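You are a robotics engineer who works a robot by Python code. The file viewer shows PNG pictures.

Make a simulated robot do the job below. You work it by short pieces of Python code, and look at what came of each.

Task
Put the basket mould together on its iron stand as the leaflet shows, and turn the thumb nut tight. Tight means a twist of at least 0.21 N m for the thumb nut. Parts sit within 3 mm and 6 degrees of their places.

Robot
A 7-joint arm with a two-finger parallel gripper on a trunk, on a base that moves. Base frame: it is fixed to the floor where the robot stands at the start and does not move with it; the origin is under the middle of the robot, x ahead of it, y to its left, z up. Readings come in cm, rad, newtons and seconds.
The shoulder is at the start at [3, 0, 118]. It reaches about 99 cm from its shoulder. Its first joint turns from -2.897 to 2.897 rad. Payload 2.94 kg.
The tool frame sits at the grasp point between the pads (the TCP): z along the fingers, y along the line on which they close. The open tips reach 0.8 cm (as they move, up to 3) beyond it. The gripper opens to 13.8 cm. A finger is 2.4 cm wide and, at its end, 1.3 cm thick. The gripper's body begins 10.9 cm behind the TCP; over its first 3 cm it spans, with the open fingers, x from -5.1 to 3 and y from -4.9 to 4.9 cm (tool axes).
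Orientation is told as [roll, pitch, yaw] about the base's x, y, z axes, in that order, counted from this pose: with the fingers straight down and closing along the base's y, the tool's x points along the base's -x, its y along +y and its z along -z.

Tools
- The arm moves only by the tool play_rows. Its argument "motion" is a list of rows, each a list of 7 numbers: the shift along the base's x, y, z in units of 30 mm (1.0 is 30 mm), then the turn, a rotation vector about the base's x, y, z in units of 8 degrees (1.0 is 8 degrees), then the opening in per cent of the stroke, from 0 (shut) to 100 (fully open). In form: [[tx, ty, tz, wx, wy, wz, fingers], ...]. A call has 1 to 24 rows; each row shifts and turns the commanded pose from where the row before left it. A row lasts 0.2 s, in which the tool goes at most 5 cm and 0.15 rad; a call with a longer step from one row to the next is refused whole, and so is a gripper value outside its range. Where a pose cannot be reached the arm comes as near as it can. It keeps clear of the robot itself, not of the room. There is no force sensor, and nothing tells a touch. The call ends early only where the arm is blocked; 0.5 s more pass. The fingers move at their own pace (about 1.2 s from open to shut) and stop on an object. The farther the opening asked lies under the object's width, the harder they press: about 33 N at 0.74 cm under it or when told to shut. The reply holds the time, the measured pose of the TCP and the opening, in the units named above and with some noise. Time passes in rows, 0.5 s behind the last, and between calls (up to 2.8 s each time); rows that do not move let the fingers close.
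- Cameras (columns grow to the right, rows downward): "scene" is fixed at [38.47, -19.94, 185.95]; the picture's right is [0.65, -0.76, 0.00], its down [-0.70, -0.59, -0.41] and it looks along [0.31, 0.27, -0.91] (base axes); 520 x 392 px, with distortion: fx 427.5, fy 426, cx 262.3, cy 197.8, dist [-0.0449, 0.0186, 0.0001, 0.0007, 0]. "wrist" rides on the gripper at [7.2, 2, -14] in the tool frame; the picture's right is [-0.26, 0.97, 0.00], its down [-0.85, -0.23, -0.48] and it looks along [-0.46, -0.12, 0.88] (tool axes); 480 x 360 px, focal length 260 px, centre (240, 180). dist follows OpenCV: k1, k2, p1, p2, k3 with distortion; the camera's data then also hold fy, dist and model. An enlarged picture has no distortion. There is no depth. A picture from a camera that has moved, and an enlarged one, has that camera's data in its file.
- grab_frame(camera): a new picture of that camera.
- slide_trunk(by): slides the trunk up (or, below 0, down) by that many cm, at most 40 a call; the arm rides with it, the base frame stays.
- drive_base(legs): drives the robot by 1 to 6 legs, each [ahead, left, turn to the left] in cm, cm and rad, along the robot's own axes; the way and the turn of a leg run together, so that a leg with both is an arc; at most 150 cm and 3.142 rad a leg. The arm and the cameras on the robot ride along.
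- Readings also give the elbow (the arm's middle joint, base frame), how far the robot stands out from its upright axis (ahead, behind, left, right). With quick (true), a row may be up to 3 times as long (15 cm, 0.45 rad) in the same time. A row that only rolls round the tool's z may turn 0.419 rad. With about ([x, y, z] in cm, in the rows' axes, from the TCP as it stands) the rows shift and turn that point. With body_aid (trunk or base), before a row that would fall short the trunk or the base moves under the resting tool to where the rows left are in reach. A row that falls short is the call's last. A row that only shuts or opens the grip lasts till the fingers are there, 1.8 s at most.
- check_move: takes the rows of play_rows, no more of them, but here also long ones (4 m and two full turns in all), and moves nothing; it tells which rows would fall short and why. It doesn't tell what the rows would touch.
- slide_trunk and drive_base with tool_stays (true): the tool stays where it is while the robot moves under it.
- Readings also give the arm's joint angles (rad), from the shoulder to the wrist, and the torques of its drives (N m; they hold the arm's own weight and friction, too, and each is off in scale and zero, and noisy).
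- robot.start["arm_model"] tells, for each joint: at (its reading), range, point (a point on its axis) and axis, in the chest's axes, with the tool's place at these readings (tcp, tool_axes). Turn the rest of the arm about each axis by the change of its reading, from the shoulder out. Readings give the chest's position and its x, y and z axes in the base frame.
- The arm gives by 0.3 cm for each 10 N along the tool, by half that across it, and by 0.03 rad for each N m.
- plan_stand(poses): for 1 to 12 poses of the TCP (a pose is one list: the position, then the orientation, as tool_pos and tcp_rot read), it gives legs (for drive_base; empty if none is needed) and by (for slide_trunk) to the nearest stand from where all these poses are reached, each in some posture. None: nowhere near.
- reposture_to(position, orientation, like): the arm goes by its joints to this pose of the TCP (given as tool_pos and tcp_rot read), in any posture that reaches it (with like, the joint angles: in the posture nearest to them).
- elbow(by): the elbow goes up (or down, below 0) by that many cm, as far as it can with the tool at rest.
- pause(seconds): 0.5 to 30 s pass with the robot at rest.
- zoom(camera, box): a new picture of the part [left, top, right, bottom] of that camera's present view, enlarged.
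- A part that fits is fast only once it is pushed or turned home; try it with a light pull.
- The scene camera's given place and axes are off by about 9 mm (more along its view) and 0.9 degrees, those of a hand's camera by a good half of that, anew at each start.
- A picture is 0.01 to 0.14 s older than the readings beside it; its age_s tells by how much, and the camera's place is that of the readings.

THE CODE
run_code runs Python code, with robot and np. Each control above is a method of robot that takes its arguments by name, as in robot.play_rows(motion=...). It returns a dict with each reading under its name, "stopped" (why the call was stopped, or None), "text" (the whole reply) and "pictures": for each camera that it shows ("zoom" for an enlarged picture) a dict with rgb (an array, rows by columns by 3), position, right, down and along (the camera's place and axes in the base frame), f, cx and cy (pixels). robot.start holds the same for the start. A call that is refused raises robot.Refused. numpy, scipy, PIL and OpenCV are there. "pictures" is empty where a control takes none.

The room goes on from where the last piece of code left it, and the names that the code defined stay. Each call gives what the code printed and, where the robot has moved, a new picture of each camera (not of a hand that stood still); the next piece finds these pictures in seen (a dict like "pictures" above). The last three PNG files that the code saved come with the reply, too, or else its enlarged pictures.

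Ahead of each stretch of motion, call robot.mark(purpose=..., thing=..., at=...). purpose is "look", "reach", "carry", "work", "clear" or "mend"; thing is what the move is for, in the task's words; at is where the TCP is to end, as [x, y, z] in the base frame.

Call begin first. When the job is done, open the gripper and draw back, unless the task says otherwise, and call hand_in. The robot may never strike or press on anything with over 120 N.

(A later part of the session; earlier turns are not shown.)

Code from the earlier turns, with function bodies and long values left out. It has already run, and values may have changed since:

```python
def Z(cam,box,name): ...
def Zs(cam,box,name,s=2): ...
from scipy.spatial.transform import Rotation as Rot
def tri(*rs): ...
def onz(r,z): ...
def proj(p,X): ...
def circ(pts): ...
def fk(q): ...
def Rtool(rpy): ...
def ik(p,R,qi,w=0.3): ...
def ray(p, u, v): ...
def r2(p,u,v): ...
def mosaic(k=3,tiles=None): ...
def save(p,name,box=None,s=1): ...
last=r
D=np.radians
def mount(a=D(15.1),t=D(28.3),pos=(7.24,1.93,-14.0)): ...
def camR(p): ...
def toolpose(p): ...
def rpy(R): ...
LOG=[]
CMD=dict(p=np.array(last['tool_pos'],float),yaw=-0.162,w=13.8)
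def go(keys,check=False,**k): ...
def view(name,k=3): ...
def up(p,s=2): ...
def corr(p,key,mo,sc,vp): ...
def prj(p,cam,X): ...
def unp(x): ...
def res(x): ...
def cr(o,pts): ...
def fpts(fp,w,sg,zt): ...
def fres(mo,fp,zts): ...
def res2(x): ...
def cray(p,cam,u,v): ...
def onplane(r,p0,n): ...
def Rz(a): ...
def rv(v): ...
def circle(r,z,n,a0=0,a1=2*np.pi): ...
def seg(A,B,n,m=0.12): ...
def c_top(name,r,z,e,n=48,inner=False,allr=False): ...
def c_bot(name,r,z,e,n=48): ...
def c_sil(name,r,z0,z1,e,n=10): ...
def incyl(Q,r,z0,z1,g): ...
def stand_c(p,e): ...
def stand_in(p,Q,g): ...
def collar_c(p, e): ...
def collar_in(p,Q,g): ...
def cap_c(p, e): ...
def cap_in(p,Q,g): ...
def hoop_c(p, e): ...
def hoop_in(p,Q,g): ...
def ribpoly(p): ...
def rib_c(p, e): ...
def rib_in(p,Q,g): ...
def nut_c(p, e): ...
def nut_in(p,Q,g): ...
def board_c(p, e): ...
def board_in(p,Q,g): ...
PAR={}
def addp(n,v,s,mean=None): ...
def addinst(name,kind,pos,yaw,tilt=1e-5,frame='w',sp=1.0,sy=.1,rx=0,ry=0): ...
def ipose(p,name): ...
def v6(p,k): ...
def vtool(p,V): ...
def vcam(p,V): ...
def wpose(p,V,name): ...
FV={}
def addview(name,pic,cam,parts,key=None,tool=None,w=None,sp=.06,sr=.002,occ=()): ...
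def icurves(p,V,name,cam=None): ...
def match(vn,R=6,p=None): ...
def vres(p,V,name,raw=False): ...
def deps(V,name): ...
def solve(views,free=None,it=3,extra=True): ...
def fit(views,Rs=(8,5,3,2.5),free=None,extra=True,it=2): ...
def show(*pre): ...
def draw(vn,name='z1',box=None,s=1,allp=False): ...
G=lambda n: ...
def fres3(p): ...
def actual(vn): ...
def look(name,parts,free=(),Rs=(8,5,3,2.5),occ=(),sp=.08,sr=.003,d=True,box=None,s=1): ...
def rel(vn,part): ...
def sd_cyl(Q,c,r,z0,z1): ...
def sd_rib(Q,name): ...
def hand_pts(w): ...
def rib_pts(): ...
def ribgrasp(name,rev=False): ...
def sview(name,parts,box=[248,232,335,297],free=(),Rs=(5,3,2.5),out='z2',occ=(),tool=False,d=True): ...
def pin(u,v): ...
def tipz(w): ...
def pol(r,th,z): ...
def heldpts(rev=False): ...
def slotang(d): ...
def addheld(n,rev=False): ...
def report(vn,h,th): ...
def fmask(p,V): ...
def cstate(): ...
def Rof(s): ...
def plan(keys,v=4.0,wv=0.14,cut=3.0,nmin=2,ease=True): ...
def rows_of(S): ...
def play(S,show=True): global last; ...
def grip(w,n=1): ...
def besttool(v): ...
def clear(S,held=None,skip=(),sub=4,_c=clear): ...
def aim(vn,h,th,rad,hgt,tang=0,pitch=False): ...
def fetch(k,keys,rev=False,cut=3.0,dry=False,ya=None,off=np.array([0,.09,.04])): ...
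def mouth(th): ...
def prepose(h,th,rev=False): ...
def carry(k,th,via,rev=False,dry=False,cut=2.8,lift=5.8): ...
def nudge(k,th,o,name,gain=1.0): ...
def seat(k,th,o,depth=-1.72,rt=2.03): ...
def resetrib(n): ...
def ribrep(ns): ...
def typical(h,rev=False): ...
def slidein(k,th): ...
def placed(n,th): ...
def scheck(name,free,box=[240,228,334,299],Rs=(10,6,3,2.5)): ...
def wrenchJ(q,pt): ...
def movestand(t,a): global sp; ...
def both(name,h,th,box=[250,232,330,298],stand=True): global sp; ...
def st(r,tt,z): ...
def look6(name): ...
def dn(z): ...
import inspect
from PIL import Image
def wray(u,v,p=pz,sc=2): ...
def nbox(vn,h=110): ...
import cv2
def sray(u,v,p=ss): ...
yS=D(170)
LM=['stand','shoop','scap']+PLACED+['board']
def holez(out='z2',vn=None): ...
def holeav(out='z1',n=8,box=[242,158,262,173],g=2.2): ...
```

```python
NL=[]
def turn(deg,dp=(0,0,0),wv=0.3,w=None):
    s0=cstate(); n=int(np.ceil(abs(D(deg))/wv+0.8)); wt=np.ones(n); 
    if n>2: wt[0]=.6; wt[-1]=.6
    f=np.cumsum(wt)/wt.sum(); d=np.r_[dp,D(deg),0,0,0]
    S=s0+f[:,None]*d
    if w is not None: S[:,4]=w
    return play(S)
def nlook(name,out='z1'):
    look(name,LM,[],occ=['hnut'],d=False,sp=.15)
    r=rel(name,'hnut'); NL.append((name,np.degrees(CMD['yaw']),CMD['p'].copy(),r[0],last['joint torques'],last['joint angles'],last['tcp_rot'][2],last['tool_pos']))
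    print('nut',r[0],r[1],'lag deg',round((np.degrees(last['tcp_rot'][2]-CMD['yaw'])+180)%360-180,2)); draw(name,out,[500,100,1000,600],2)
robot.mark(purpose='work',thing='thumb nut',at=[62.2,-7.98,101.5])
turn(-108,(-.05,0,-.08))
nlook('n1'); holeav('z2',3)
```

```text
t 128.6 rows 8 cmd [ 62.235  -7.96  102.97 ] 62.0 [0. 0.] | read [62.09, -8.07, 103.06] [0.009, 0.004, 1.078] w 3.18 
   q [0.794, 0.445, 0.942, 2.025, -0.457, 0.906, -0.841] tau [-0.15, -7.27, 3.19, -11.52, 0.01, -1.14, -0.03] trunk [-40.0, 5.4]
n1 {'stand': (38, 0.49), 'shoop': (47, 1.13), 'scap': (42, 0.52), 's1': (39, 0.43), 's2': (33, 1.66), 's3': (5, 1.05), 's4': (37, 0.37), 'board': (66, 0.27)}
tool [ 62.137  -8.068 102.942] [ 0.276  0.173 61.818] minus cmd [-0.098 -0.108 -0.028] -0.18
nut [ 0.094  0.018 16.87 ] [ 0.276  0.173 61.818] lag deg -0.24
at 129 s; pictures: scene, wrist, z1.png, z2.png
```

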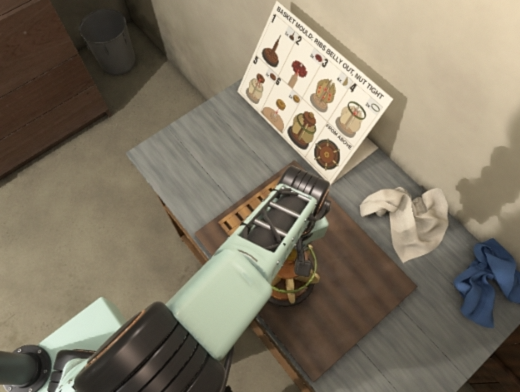

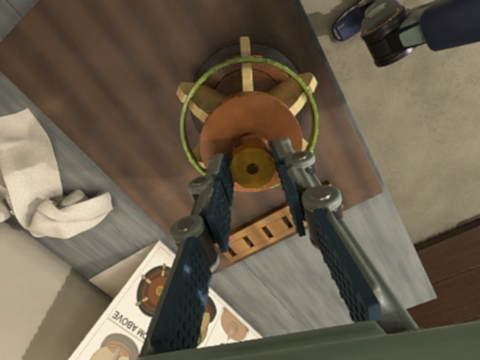

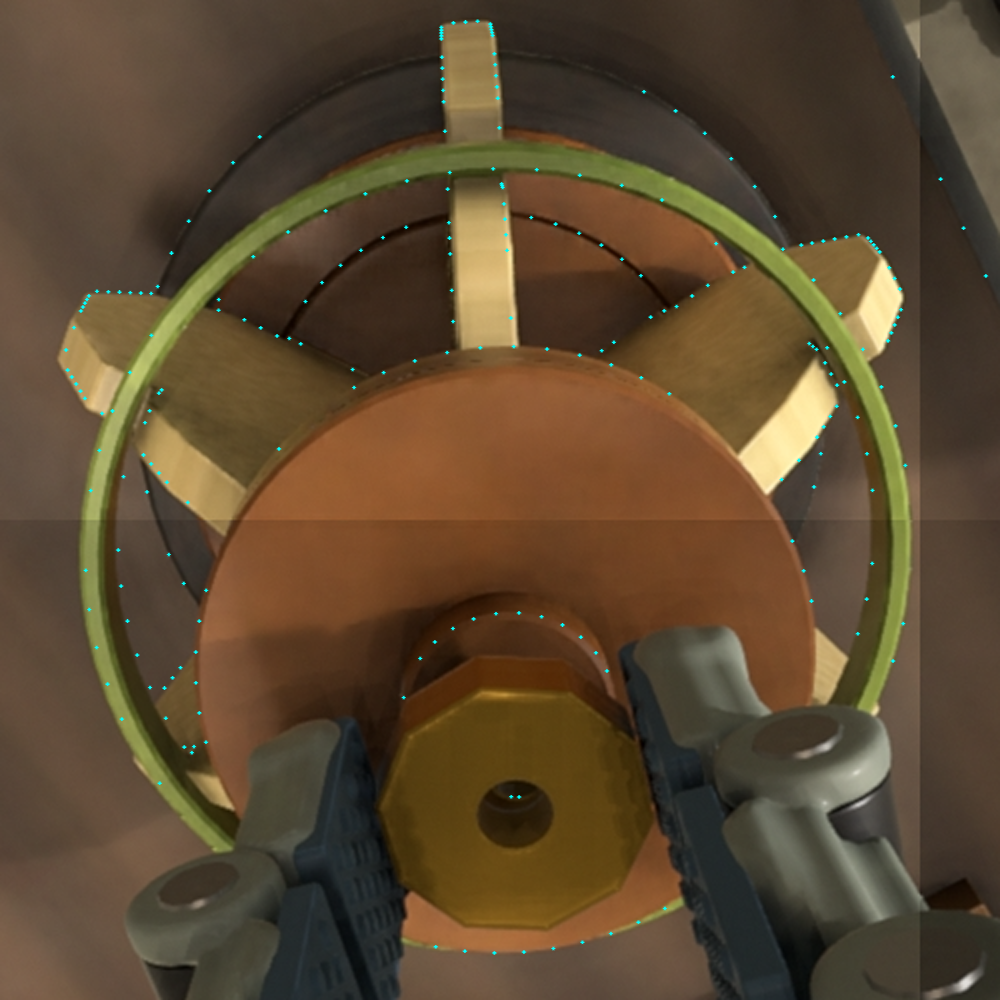

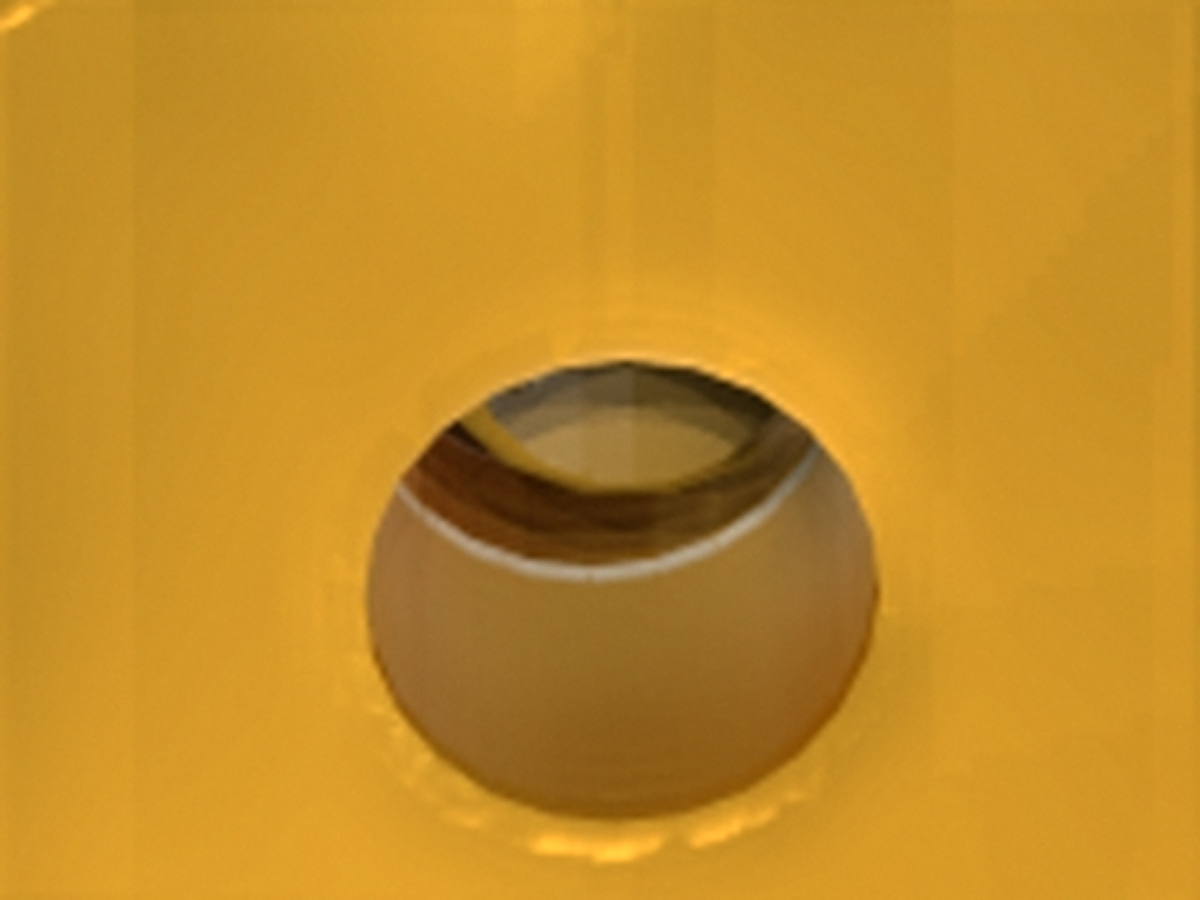

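```python
AM=robot.start['arm_model']
def chain(q):
    R=np.eye(3); t=np.zeros(3); out=[]
    for i in range(7):
        p=R@np.array(AM['point'][i])+t; a=R@np.array(AM['axis'][i]); a/=np.linalg.norm(a)
        Q=Rot.from_rotvec(a*(q[i]-AM['at'][i])).as_matrix(); R=Q@R; t=Q@(t-p)+p; out.append((p,a,R.copy()))
    return out,R@np.array(AM['tcp'])+t
def greg(q):
    ch,tcp=chain(q); Y=np.zeros((7,28)); g=np.array([0,0,9.81])
    for k in range(7):
        pk,_,Rk=ch[k]
        for j in range(k+1):
            p,a,_=ch[j]; Y[j,4*k]=a@np.cross((pk-p)/100,g)
            for m in range(3): Y[j,4*k+1+m]=a@np.cross(Rk[:,m]*.1,g)
    return Y
LG=[l for l in LOG if 'q' in l and 'tau' in l]; print(len(LG))
Q=np.array([l['q'] for l in LG]); TT=np.array([l['tau'] for l in LG]); YY=np.array([greg(q) for q in Q])
GM=[]
for j in range(7):
    A=np.c_[YY[:,j,:],np.ones(len(Q))]; w=np.ones(len(Q)); w[-2:]=0
    for it in range(8):
        x=np.linalg.solve((A*w[:,None]).T@A+np.eye(29)*.05,(A*w[:,None]).T@TT[:,j]); r=TT[:,j]-A@x; s=1.48*np.median(abs(r)); w=1/(1+(r/(2*s))**2); w[-2:]=0
    GM.append(x); print(j+1,'sd',round(s,3),'last',np.round(r[-14:],2))
GM=np.array(GM); SD=np.array([.4,.5,.3,.4,.05,.1,.06])
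def force(l=None,pr=True):
    l=l or LOG[-1]; q=l['q']; Y=np.c_[greg(q),np.ones(7)]; r=np.array(l['tau'])-(Y*GM).sum(1)
    ch,tcp=chain(q); pt=tcp+[0,0,-3]; Rb=Rz(-0.162)
    J=np.array([np.r_[np.cross(a,(pt-p)/100),a] for p,a,_ in ch])
    A=np.vstack([-J/SD[:,None],np.diag([0,0,0,1/.1,1/.1,0])]); x=np.linalg.lstsq(A,np.r_[r/SD,np.zeros(6)],rcond=None)[0]
    F=Rb@x[:3]
    if pr: print('resid',r.round(2),'F on hand',F.round(1),'Mz',round(x[5],2))
    return F,x[5]
for l in LOG[-12:]: force(l)
```

```text
78
1 sd 0.377 last [-0.18 -0.14 -0.27  0.52 -0.27  0.4  -0.27  0.7   0.32  0.02  0.58 -0.36  0.11 -0.73]
2 sd 0.367 last [ 0.55 -0.08  0.37 -0.52  0.74  1.37 -0.48 -0.42 -0.12  0.32 -0.32  0.19  0.75 -0.22]
3 sd 0.261 last [ 0.39  0.16  0.   -0.42 -0.35 -0.24  0.18 -0.13  0.13 -0.22  0.31 -0.11 -0.92  0.31]
4 sd 0.399 last [-0.49 -0.39 -0.21 -0.08  0.8   2.16  0.2  -0.06  0.33 -0.02 -0.01 -0.53  2.16 -2.92]
5 sd 0.048 last [ 0.1   0.03 -0.02 -0.03 -0.04  0.02  0.02 -0.03  0.01  0.01  0.02 -0.08 -0.05 -0.03]
6 sd 0.085 last [ 0.04  0.16 -0.11 -0.08 -0.06 -0.04  0.05 -0.08 -0.03  0.12  0.04  0.03 -0.32 -1.1 ]
7 sd 0.063 last [-0.09 -0.06  0.03 -0.07  0.05 -0.08 -0.02  0.08  0.04 -0.05  0.01  0.1  -0.01  0.02]
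resid [-0.27  0.37  0.   -0.21 -0.02 -0.11  0.03] F on hand [-0.5  0.   0.7] Mz 0.01
resid [ 0.52 -0.52 -0.42 -0.08 -0.03 -0.08 -0.07] F on hand [-0.1  0.4 -0.4] Mz -0.02
resid [-0.27  0.74 -0.35  0.8  -0.04 -0.06  0.05] F on hand [-0.2  0.2  2.9] Mz 0.03
resid [ 0.4   1.37 -0.24  2.16  0.02 -0.04 -0.08] F on hand [ 0.3 -0.2  5.4] Mz -0.06
resid [-0.27 -0.48  0.18  0.2   0.02  0.05 -0.02] F on hand [ 0.3 -0.3 -0.8] Mz -0.03
resid [ 0.7  -0.42 -0.13 -0.06 -0.03 -0.08  0.08] F on hand [-0.3  0.3 -0.3] Mz 0.09
resid [ 0.32 -0.12  0.13  0.33  0.01 -0.03  0.04] F on hand [-0.  0.  0.] Mz 0.03
resid [ 0.02  0.32 -0.22 -0.02  0.01  0.12 -0.05] F on hand [0.4 0.1 0.2] Mz -0.04
resid [ 0.58 -0.32  0.31 -0.01  0.02  0.04  0.01] F on hand [ 0.3  0.2 -1.2] Mz 0.01
resid [-0.36  0.19 -0.11 -0.53 -0.08  0.03  0.1 ] F on hand [-0.3  0.3 -0.2] Mz 0.09
resid [ 0.11  0.75 -0.92  2.16 -0.05 -0.32 -0.01] F on hand [-0.6 -0.5  6.4] Mz -0.03
resid [-0.73 -0.22  0.31 -2.92 -0.03 -1.1   0.02] F on hand [-3.9 -0.4 -1.4] Mz 0.05
at 129 s; pictures: none, as the robot has not moved
```

```python
def turn2(keys,wv=0.3,w=None):
    # keys: (yaw_deg,x,y,z); interpolated over yaw
    s0=cstate(); K=np.array([[np.degrees(s0[3]),*s0[:3]]]+[list(k) for k in keys]); tot=K[-1,0]-K[0,0]
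    n=int(np.ceil(abs(D(tot))/wv+0.8)); wt=np.ones(n)
    if n>2: wt[0]=.6; wt[-1]=.6
    f=np.cumsum(wt)/wt.sum(); fk=(K[:,0]-K[0,0])/tot
    S=np.tile(s0,(n,1)); S[:,3]=s0[3]+f*D(tot)
    for j in range(3): S[:,j]=np.interp(f,fk,K[:,j+1])
    if w is not None: S[:,4]=w
    r=play(S); force(); return r
turn2([(40,62.08,-7.97,102.85),(-46,62.02,-7.93,102.52)])
nlook('n2'); holeav('z2',3)
```

```text
t 131.0 rows 8 cmd [ 62.02  -7.93 102.52] -46.0 [0. 0.] | read [61.95, -8.11, 102.64] [0.005, 0.001, -0.798] w 3.18 
   q [0.456, 0.325, 0.511, 2.044, -0.208, 0.822, 0.81] tau [0.62, -7.46, 1.1, -9.3, 0.02, 0.18, -0.07] trunk [-40.0, 5.4]
resid [ 0.04 -0.19 -0.04 -0.43 -0.01  0.24 -0.02] F on hand [ 0.6  0.1 -1.7] Mz -0.02
Traceback (most recent call last):
  File "code115", line 12, in <module>
    nlook('n2'); holeav('z2',3)
    ~~~~~^^^^^^
  File "code113", line 10, in nlook
    look(name,LM,[],occ=['hnut'],d=False,sp=.15)
    ~~~~^^^^^^^^^^^^^^^^^^^^^^^^^^^^^^^^^^^^^^^^
  File "code23", line 8, in look
    fit([name],Rs=Rs,free=[f'T{name}.']+[f+'.' for f in free],extra=False); show(*[f+'.' for f in free])
    ~~~^^^^^^^^^^^^^^^^^^^^^^^^^^^^^^^^^^^^^^^^^^^^^^^^^^^^^^^^^^^^^^^^^^^
AttributeError: 'numpy.ndarray' object has no attribute 'update'
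at 131 s; pictures: scene, wrist, 791_zoom.png, 792_zoom.png, 793_zoom.png
```

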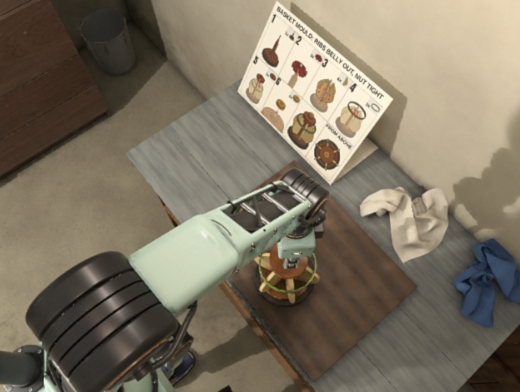

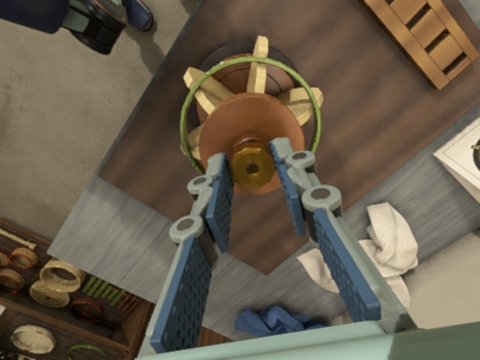

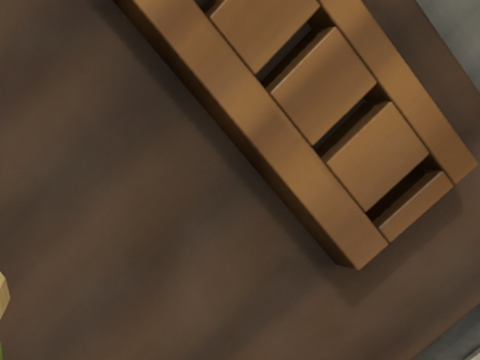

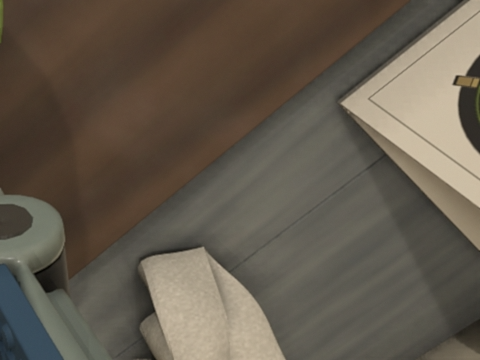

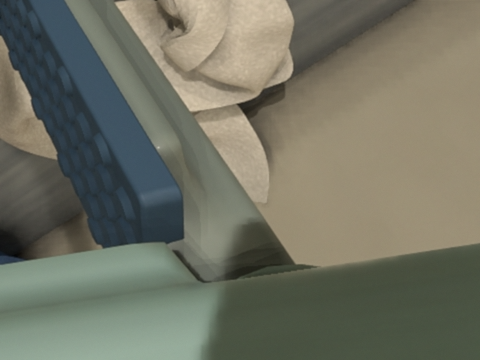

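```python
TSD=np.array([.4,.5,.3,.4,.05,.1,.06]); SD={}
def force(l=None,pr=True):
    l=l or LOG[-1]; q=l['q']; Y=np.c_[greg(q),np.ones(7)]; r=np.array(l['tau'])-(Y*GM).sum(1)
    ch,tcp=chain(q); pt=tcp+[0,0,-3]; Rb=Rz(-0.162)
    J=np.array([np.r_[np.cross(a,(pt-p)/100),a] for p,a,_ in ch])
    A=np.vstack([-J/TSD[:,None],np.diag([0,0,0,1/.1,1/.1,0])]); x=np.linalg.lstsq(A,np.r_[r/TSD,np.zeros(6)],rcond=None)[0]
    F=Rb@x[:3]
    if pr: print('resid',r.round(2),'F on hand',F.round(1),'Mz',round(x[5],2))
    return F,x[5]
nlook('n2'); holeav('z2',3)
```

```text
n2 {'stand': (39, 0.54), 'shoop': (44, 0.5), 'scap': (39, 1.84), 's1': (24, 0.3), 's4': (37, 0.33), 's5': (36, 0.26), 's6': (24, 0.48), 'board': (63, 0.27)}
tool [ 61.954  -8.117 102.475] [  0.193  -0.106 -45.66 ] minus cmd [-0.066 -0.187 -0.045] 0.34
nut [-0.044 -0.073 16.404] [  0.193  -0.106 -45.66 ] lag deg 0.28
at 131 s; pictures: z1.png, z2.png
```

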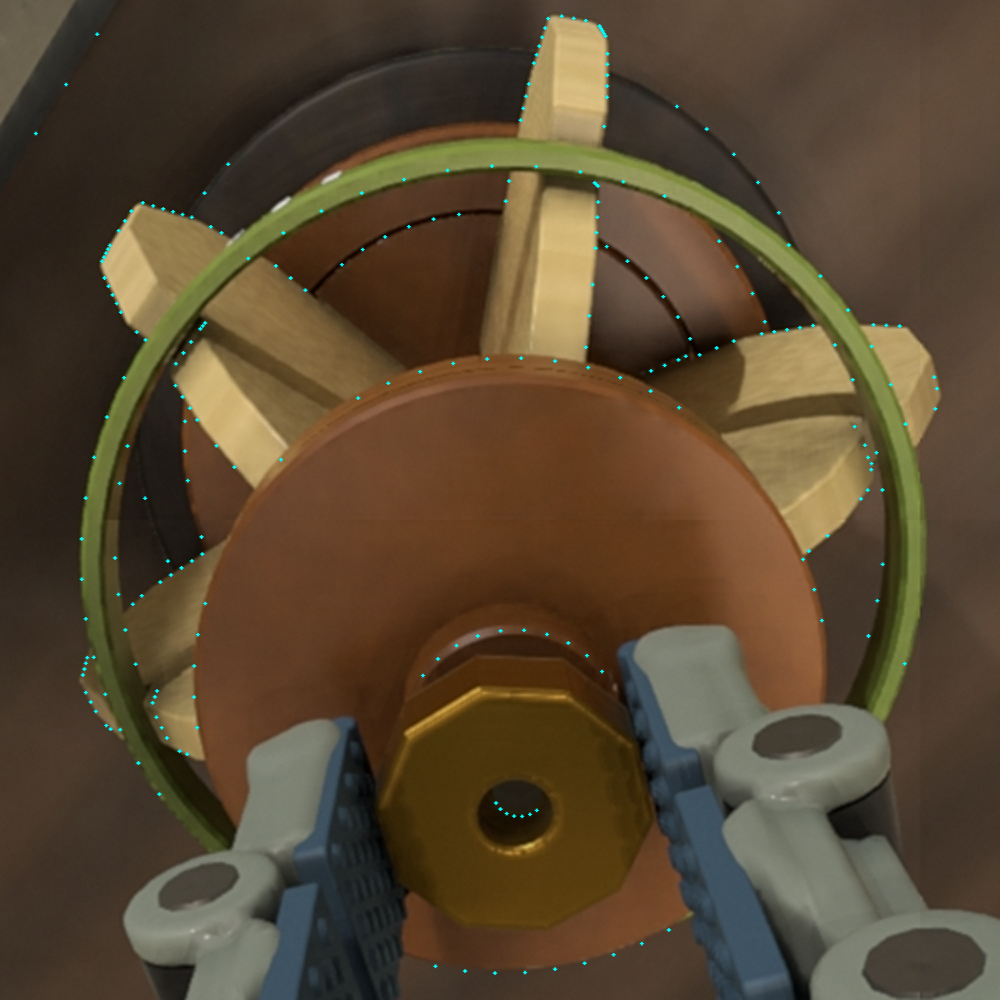

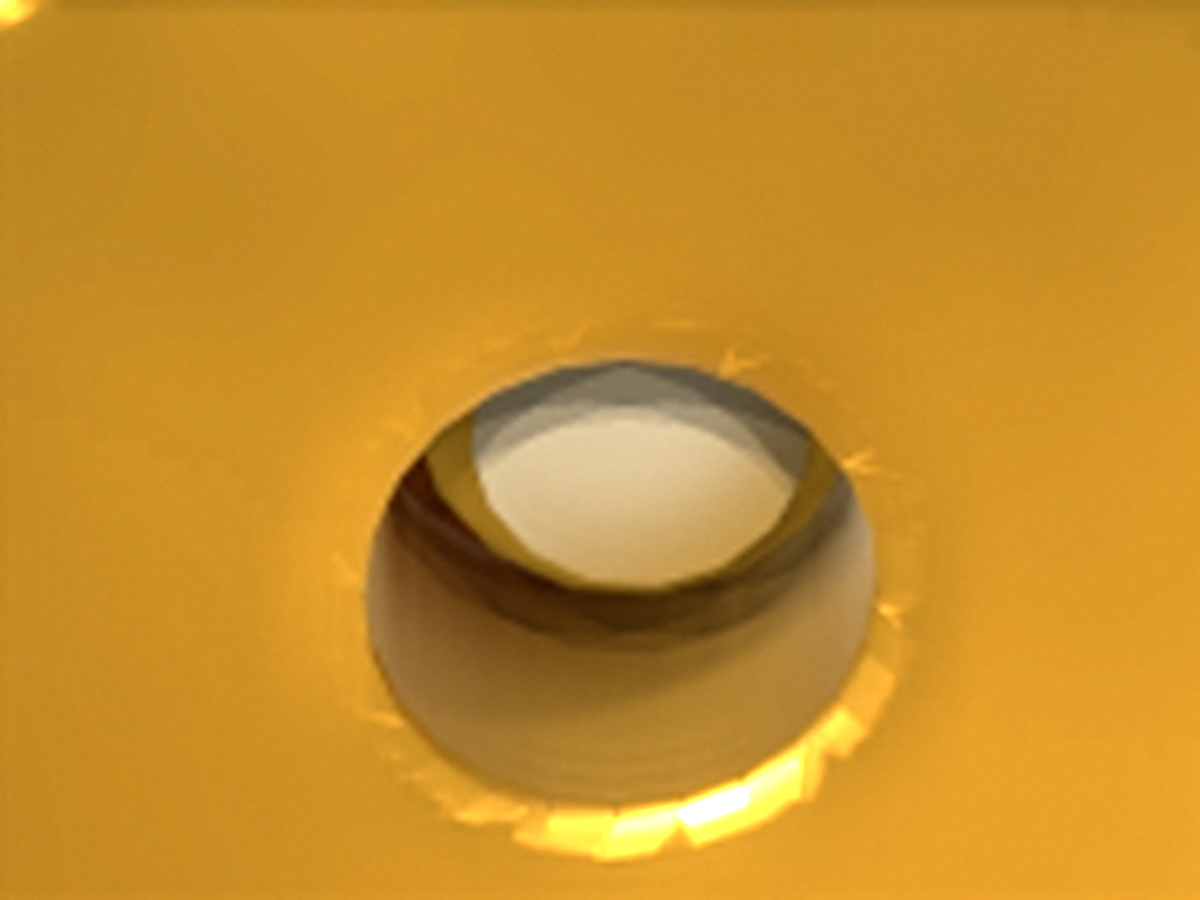

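```python
go([([62.05,-7.89,101.97],CMD['yaw'],2.0)],v=0.3); force()
nlook('n3'); holeav('z2',3)
```

```text
t 131.8 rows 3 cmd [ 62.05  -7.89 101.97] -46.0 [0. 0.] | read [61.94, -7.91, 102.19] [0.005, -0.001, -0.798] w 3.18 
   q [0.45, 0.333, 0.508, 2.049, -0.215, 0.808, 0.817] tau [0.55, -7.27, 0.71, -8.27, -0.06, 0.39, 0.0] trunk [-40.0, 5.4]
resid [-0.03  0.06 -0.45  0.51 -0.09  0.45  0.05] F on hand [ 1.4  0.5 -0.4] Mz 0.04
n3 {'stand': (54, 0.66), 'shoop': (42, 0.5), 'scap': (28, 1.97), 's1': (22, 0.26), 's4': (37, 0.41), 's5': (36, 0.18), 's6': (22, 0.38), 'board': (60, 0.25)}
tool [ 61.994  -8.059 101.996] [  0.225  -0.125 -45.644] minus cmd [-0.056 -0.169  0.026] 0.36
nut [-0.003 -0.014 15.924] [  0.225  -0.125 -45.644] lag deg 0.28
at 132 s; pictures: scene, wrist, z1.png, z2.png
```

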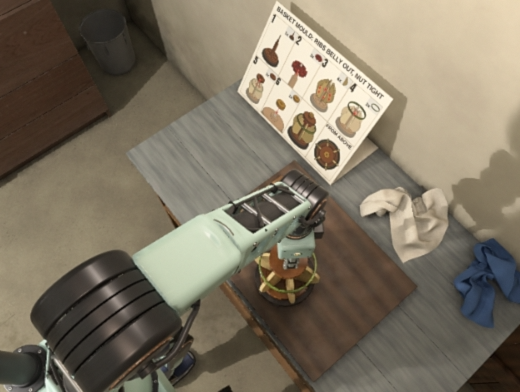

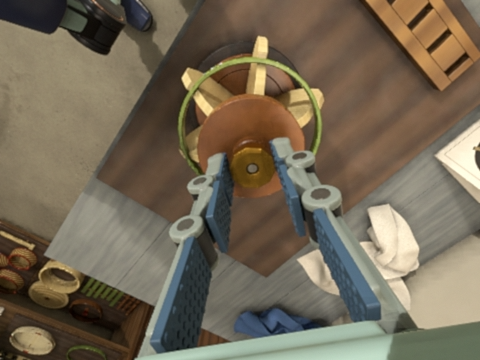

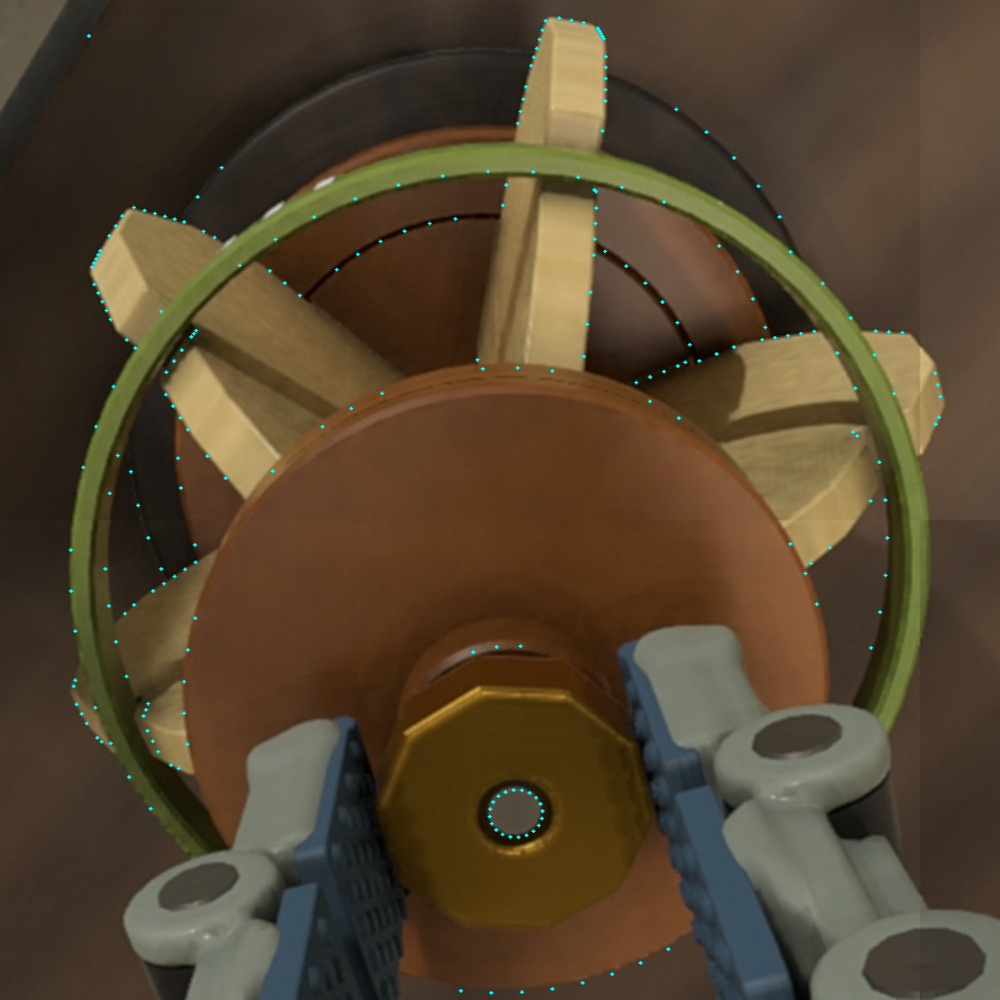

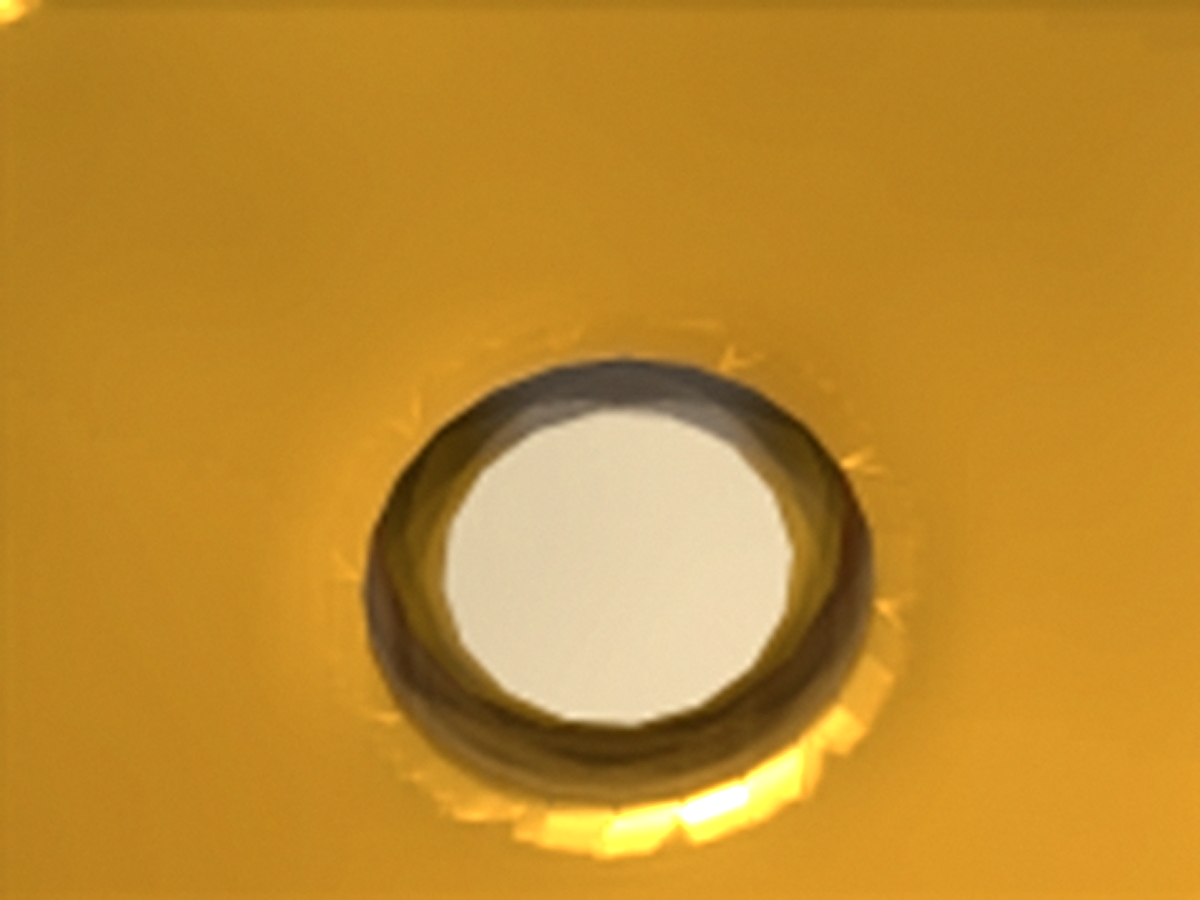

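```python
turn2([(-66,62.06,-7.89,101.8),(-154,62.10,-7.89,101.73)])
nlook('n4'); holeav('z2',3); print(last['text'])
```

```text
t 133.8 rows 8 cmd [ 62.1   -7.89 101.73] -154.0 [0. 0.] | read [62.1, -7.98, 101.99] [0.005, 0.003, -2.681] w 3.18 
   q [0.12, 0.302, 0.129, 2.047, -0.056, 0.789, 2.562] tau [0.77, -5.99, -0.4, -5.72, -0.04, 0.3, 0.02] trunk [-40.0, 5.4]
resid [ 0.19  2.19 -0.58  3.35 -0.08  0.34  0.07] F on hand [1.5 0.4 6.8] Mz 0.07
n4 {'stand': (60, 1.05), 'shoop': (45, 0.77), 'scap': (38, 0.6), 's2': (25, 0.66), 's3': (35, 0.7), 's5': (27, 0.39), 's6': (34, 0.4), 'board': (53, 0.33)}
tool [ 61.942  -8.043 101.934] [   0.188    0.141 -153.83 ] minus cmd [-0.158 -0.153  0.204] 0.17
nut [-0.108 -0.015 15.862] [   0.188    0.141 -153.83 ] lag deg 0.39
time_s: 133.8
tool_pos: [62.1, -7.98, 101.99]
tcp_rot: [0.005, 0.003, -2.681]
gripper_width: 3.18
joint angles: [0.12, 0.302, 0.129, 2.047, -0.056, 0.789, 2.562]
joint torques: [0.77, -5.99, -0.4, -5.72, -0.04, 0.3, 0.02]
elbow: [34.84, -4.58, 151.44]
joints allow a turn about the tool's z of: [0.524, -6.283]
trunk travel left (down, up): [-40.0, 5.4]
robot x, y, heading: [18.44, -0.64, -0.162]
stands out: [53.5, 28.3, 28.3, 28.3]
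chest position: [18.34, -0.47, 117.87]
chest axes: [[0.9869, -0.1611, 0.0004], [0.1611, 0.9869, -0.0002], [-0.0003, 0.0002, 1.0]]
at 134 s; pictures: scene, wrist, z1.png, z2.png
```

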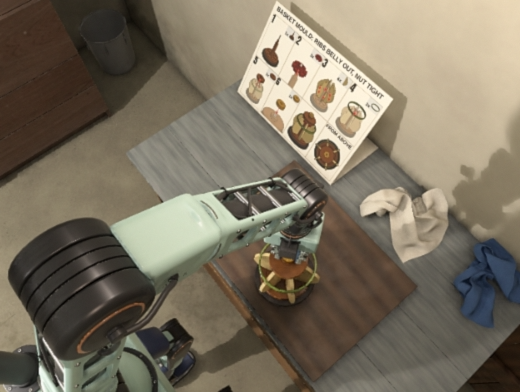

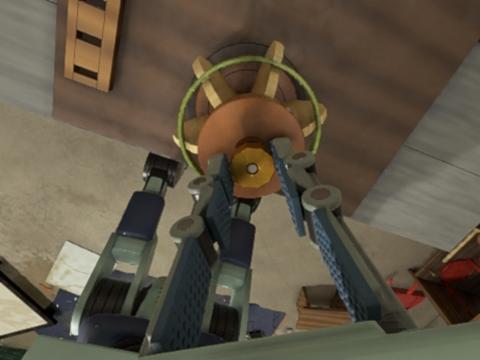

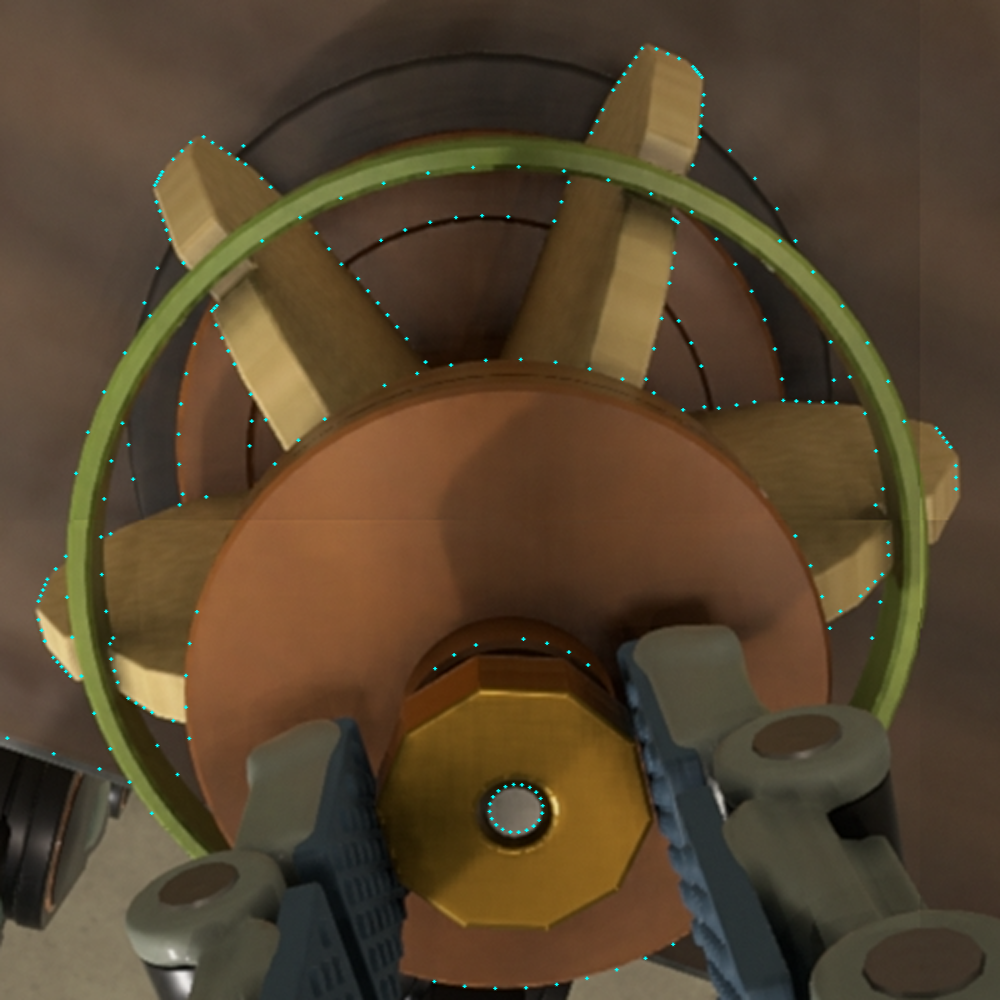

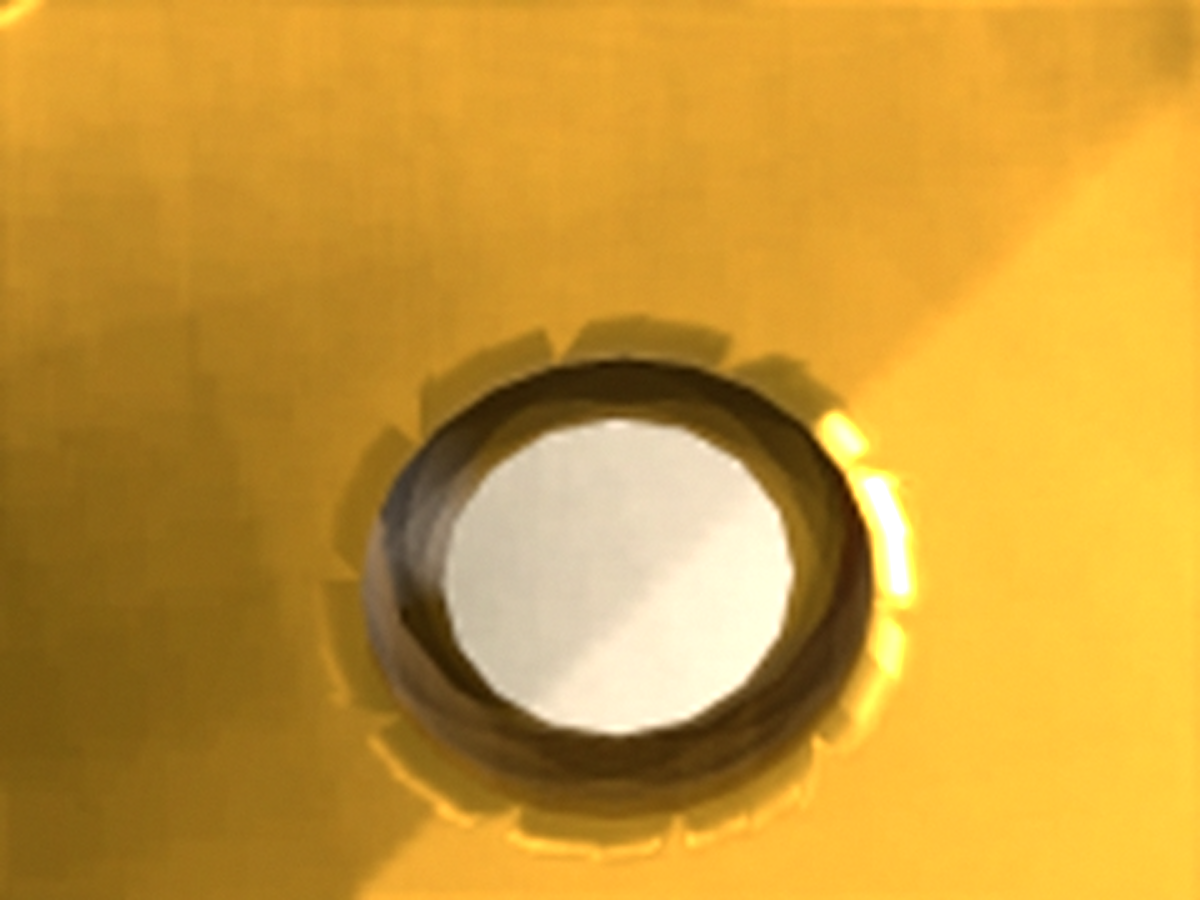

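```python
XY={170:(62.25,-7.95),116:(62.14,-7.98),62:(62.08,-7.97),8:(62.06,-7.92),-46:(62.07,-7.885),-100:(62.10,-7.88),-154:(62.15,-7.88)}
def xyat(yw):
    ks=sorted(XY); return np.array([np.interp(yw,ks,[XY[k][j] for k in ks]) for j in range(2)])
def roll(y1,z1,w,wv=0.41,ease=True,dxy=(0,0)):
    s0=cstate(); y0=np.degrees(s0[3]); tot=y1-y0
    n=int(np.ceil(abs(D(tot))/wv+(0.9 if ease else 0))); wt=np.ones(n)
    if ease and n>2: wt[0]=.6; wt[-1]=.5
    f=np.cumsum(wt)/wt.sum(); S=np.tile(s0,(n,1)); S[:,3]=D(y0+f*tot); S[:,2]=s0[2]+f*(z1-s0[2]); S[:,4]=w
    S[:,:2]=[xyat(y0+ff*tot)+dxy for ff in f]
    return S
robot.mark(purpose='work',thing='thumb nut',at=[62.25,-7.95,101.95])
s=cstate(); s[4]=4.4
play(np.vstack([s,roll(170,101.95,4.4)])); force()
addinst('snut','nut',ipose(PAR,'stand')[0]+[0,0,15.95],D(-154),tilt=.003,sp=.1)
look('n5',LM+['snut'],['snut'],d=False,sp=.15); draw('n5','z1',[500,100,1000,600],2)
print(rel('n5','snut'),actual('n5')[0]-ipose(PAR,'snut')[0]); holeav('z2',3)
```

```text
t 137.6 rows 16 cmd [ 62.25  -7.95 101.95] 170.0 [0. 0.] | read [62.08, -8.07, 102.19] [0.0, 0.004, 2.971] w 4.4 
   q [1.026, 0.75, 1.34, 2.044, -0.853, 1.077, -2.403] tau [0.94, -6.82, 5.86, -7.02, 0.03, 0.04, -0.05] trunk [-40.0, 5.4]
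resid [ 0.36  0.27  0.24  0.31 -0.02  0.07 -0.  ] F on hand [ 0.2  0.1 -0.2] Mz -0.01
n5 {'stand': (63, 0.84), 'shoop': (42, 0.55), 'scap': (35, 0.23), 's1': (5, 0.46), 's2': (34, 0.86), 's3': (36, 1.19), 's6': (33, 0.34), 'board': (63, 0.45), 'snut': (60, 0.35)}
snut. x=61.956(0.02) y=-8.034(0.01) z=99.888(0.03) a=-153.994(0.85) rx=-0.022(0.17) ry=-0.017(0.17)
tool [ 62.046  -8.071 101.963] [ -0.147   0.051 170.021] minus cmd [-0.204 -0.121  0.013] 0.02
(array([-0.079,  0.022, 15.826]), array([  -0.022,   -0.017, -153.994])) [ 0.09  -0.037  2.074]
at 138 s; pictures: scene, wrist, z1.png, z2.png
```

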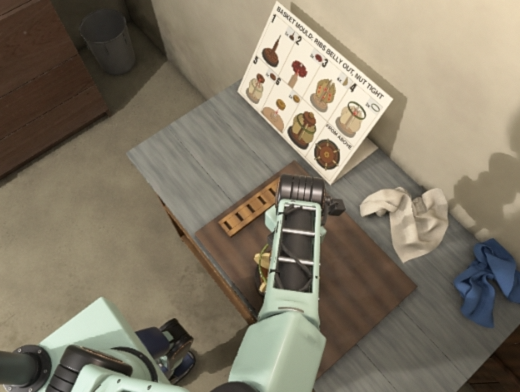

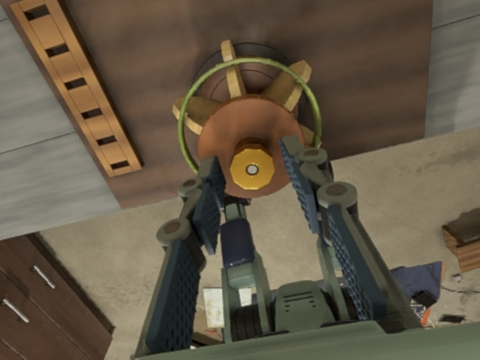

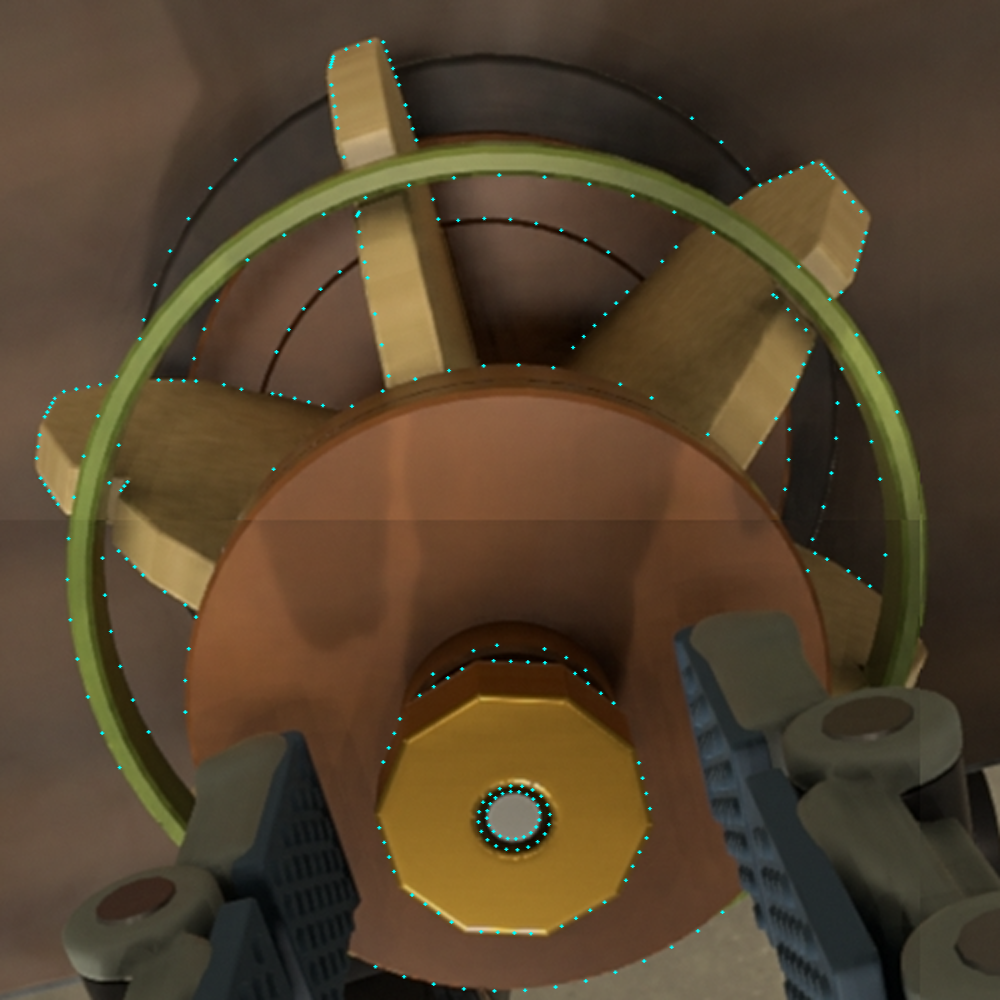

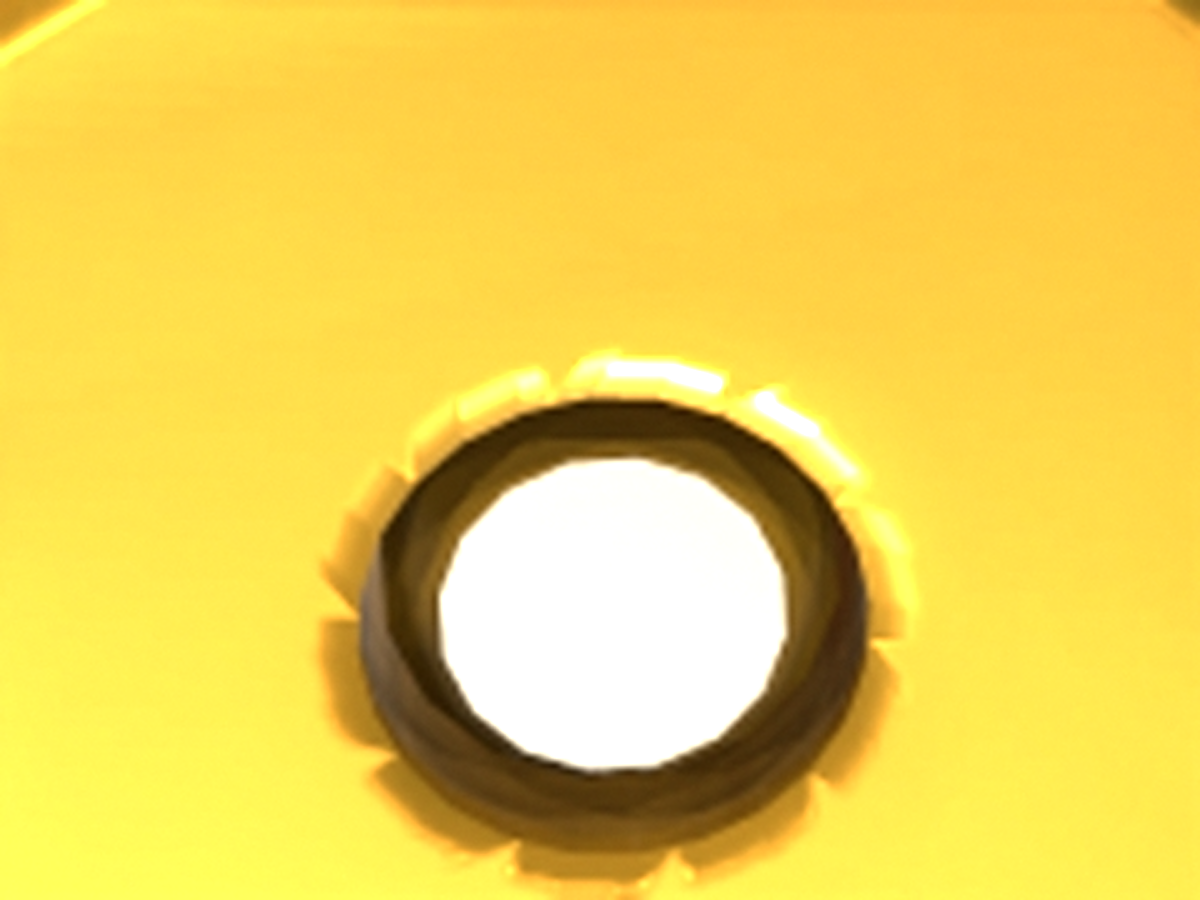

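```python
def tipmeas(n=2,out=None):
    A=np.mean([robot.zoom(camera='wrist',box=[240,157,264,181])['pictures']['zoom']['rgb'].astype(float) for i in range(n)],0)
    if out: Image.fromarray(np.clip(cv2.resize(A,(960,int(960*A.shape[0]/A.shape[1])),interpolation=cv2.INTER_CUBIC)*1.6,0,255).astype(np.uint8)).save(out+'.png')
    return A
XY[170]=(62.19,-7.94)
s=cstate(); s[:3]=[62.17,-7.94,101.92]; s2=s.copy(); s2[4]=2.0
S=np.vstack([s,s2]); keep=dict(CMD); CMD.update(p=s2[:3].copy(),w=2.0); S1=roll(8,101.86,2.0,wv=.38); CMD.update(keep)
play(np.vstack([S,S1])); force()
nlook('n6'); holeav('z2',3)
```

```text
t 140.5 rows 11 cmd [ 62.06  -7.92 101.86] 8.0 [0. 0.] | read [62.04, -8.08, 101.98] [-0.001, -0.003, 0.142] w 3.2 
   q [0.618, 0.377, 0.712, 2.051, -0.333, 0.824, -0.016] tau [-0.02, -7.59, 1.76, -8.19, 0.26, -0.03, -0.01] trunk [-40.0, 5.4]
resid [-0.6  -0.39 -0.12  0.39  0.23  0.02  0.04] F on hand [ 0.3 -0.8 -0.1] Mz 0.05
n6 {'stand': (55, 0.38), 'shoop': (40, 1.09), 'scap': (32, 1.02), 's1': (33, 0.51), 's2': (11, 0.52), 's4': (36, 0.63), 's5': (28, 0.49), 'board': (101, 0.21)}
tool [ 62.046  -8.055 101.852] [-0.096 -0.247  8.203] minus cmd [-0.014 -0.135 -0.008] 0.2
nut [ 0.047  0.014 15.781] [-0.096 -0.247  8.203] lag deg 0.14
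at 141 s; pictures: scene, wrist, z1.png, z2.png
```

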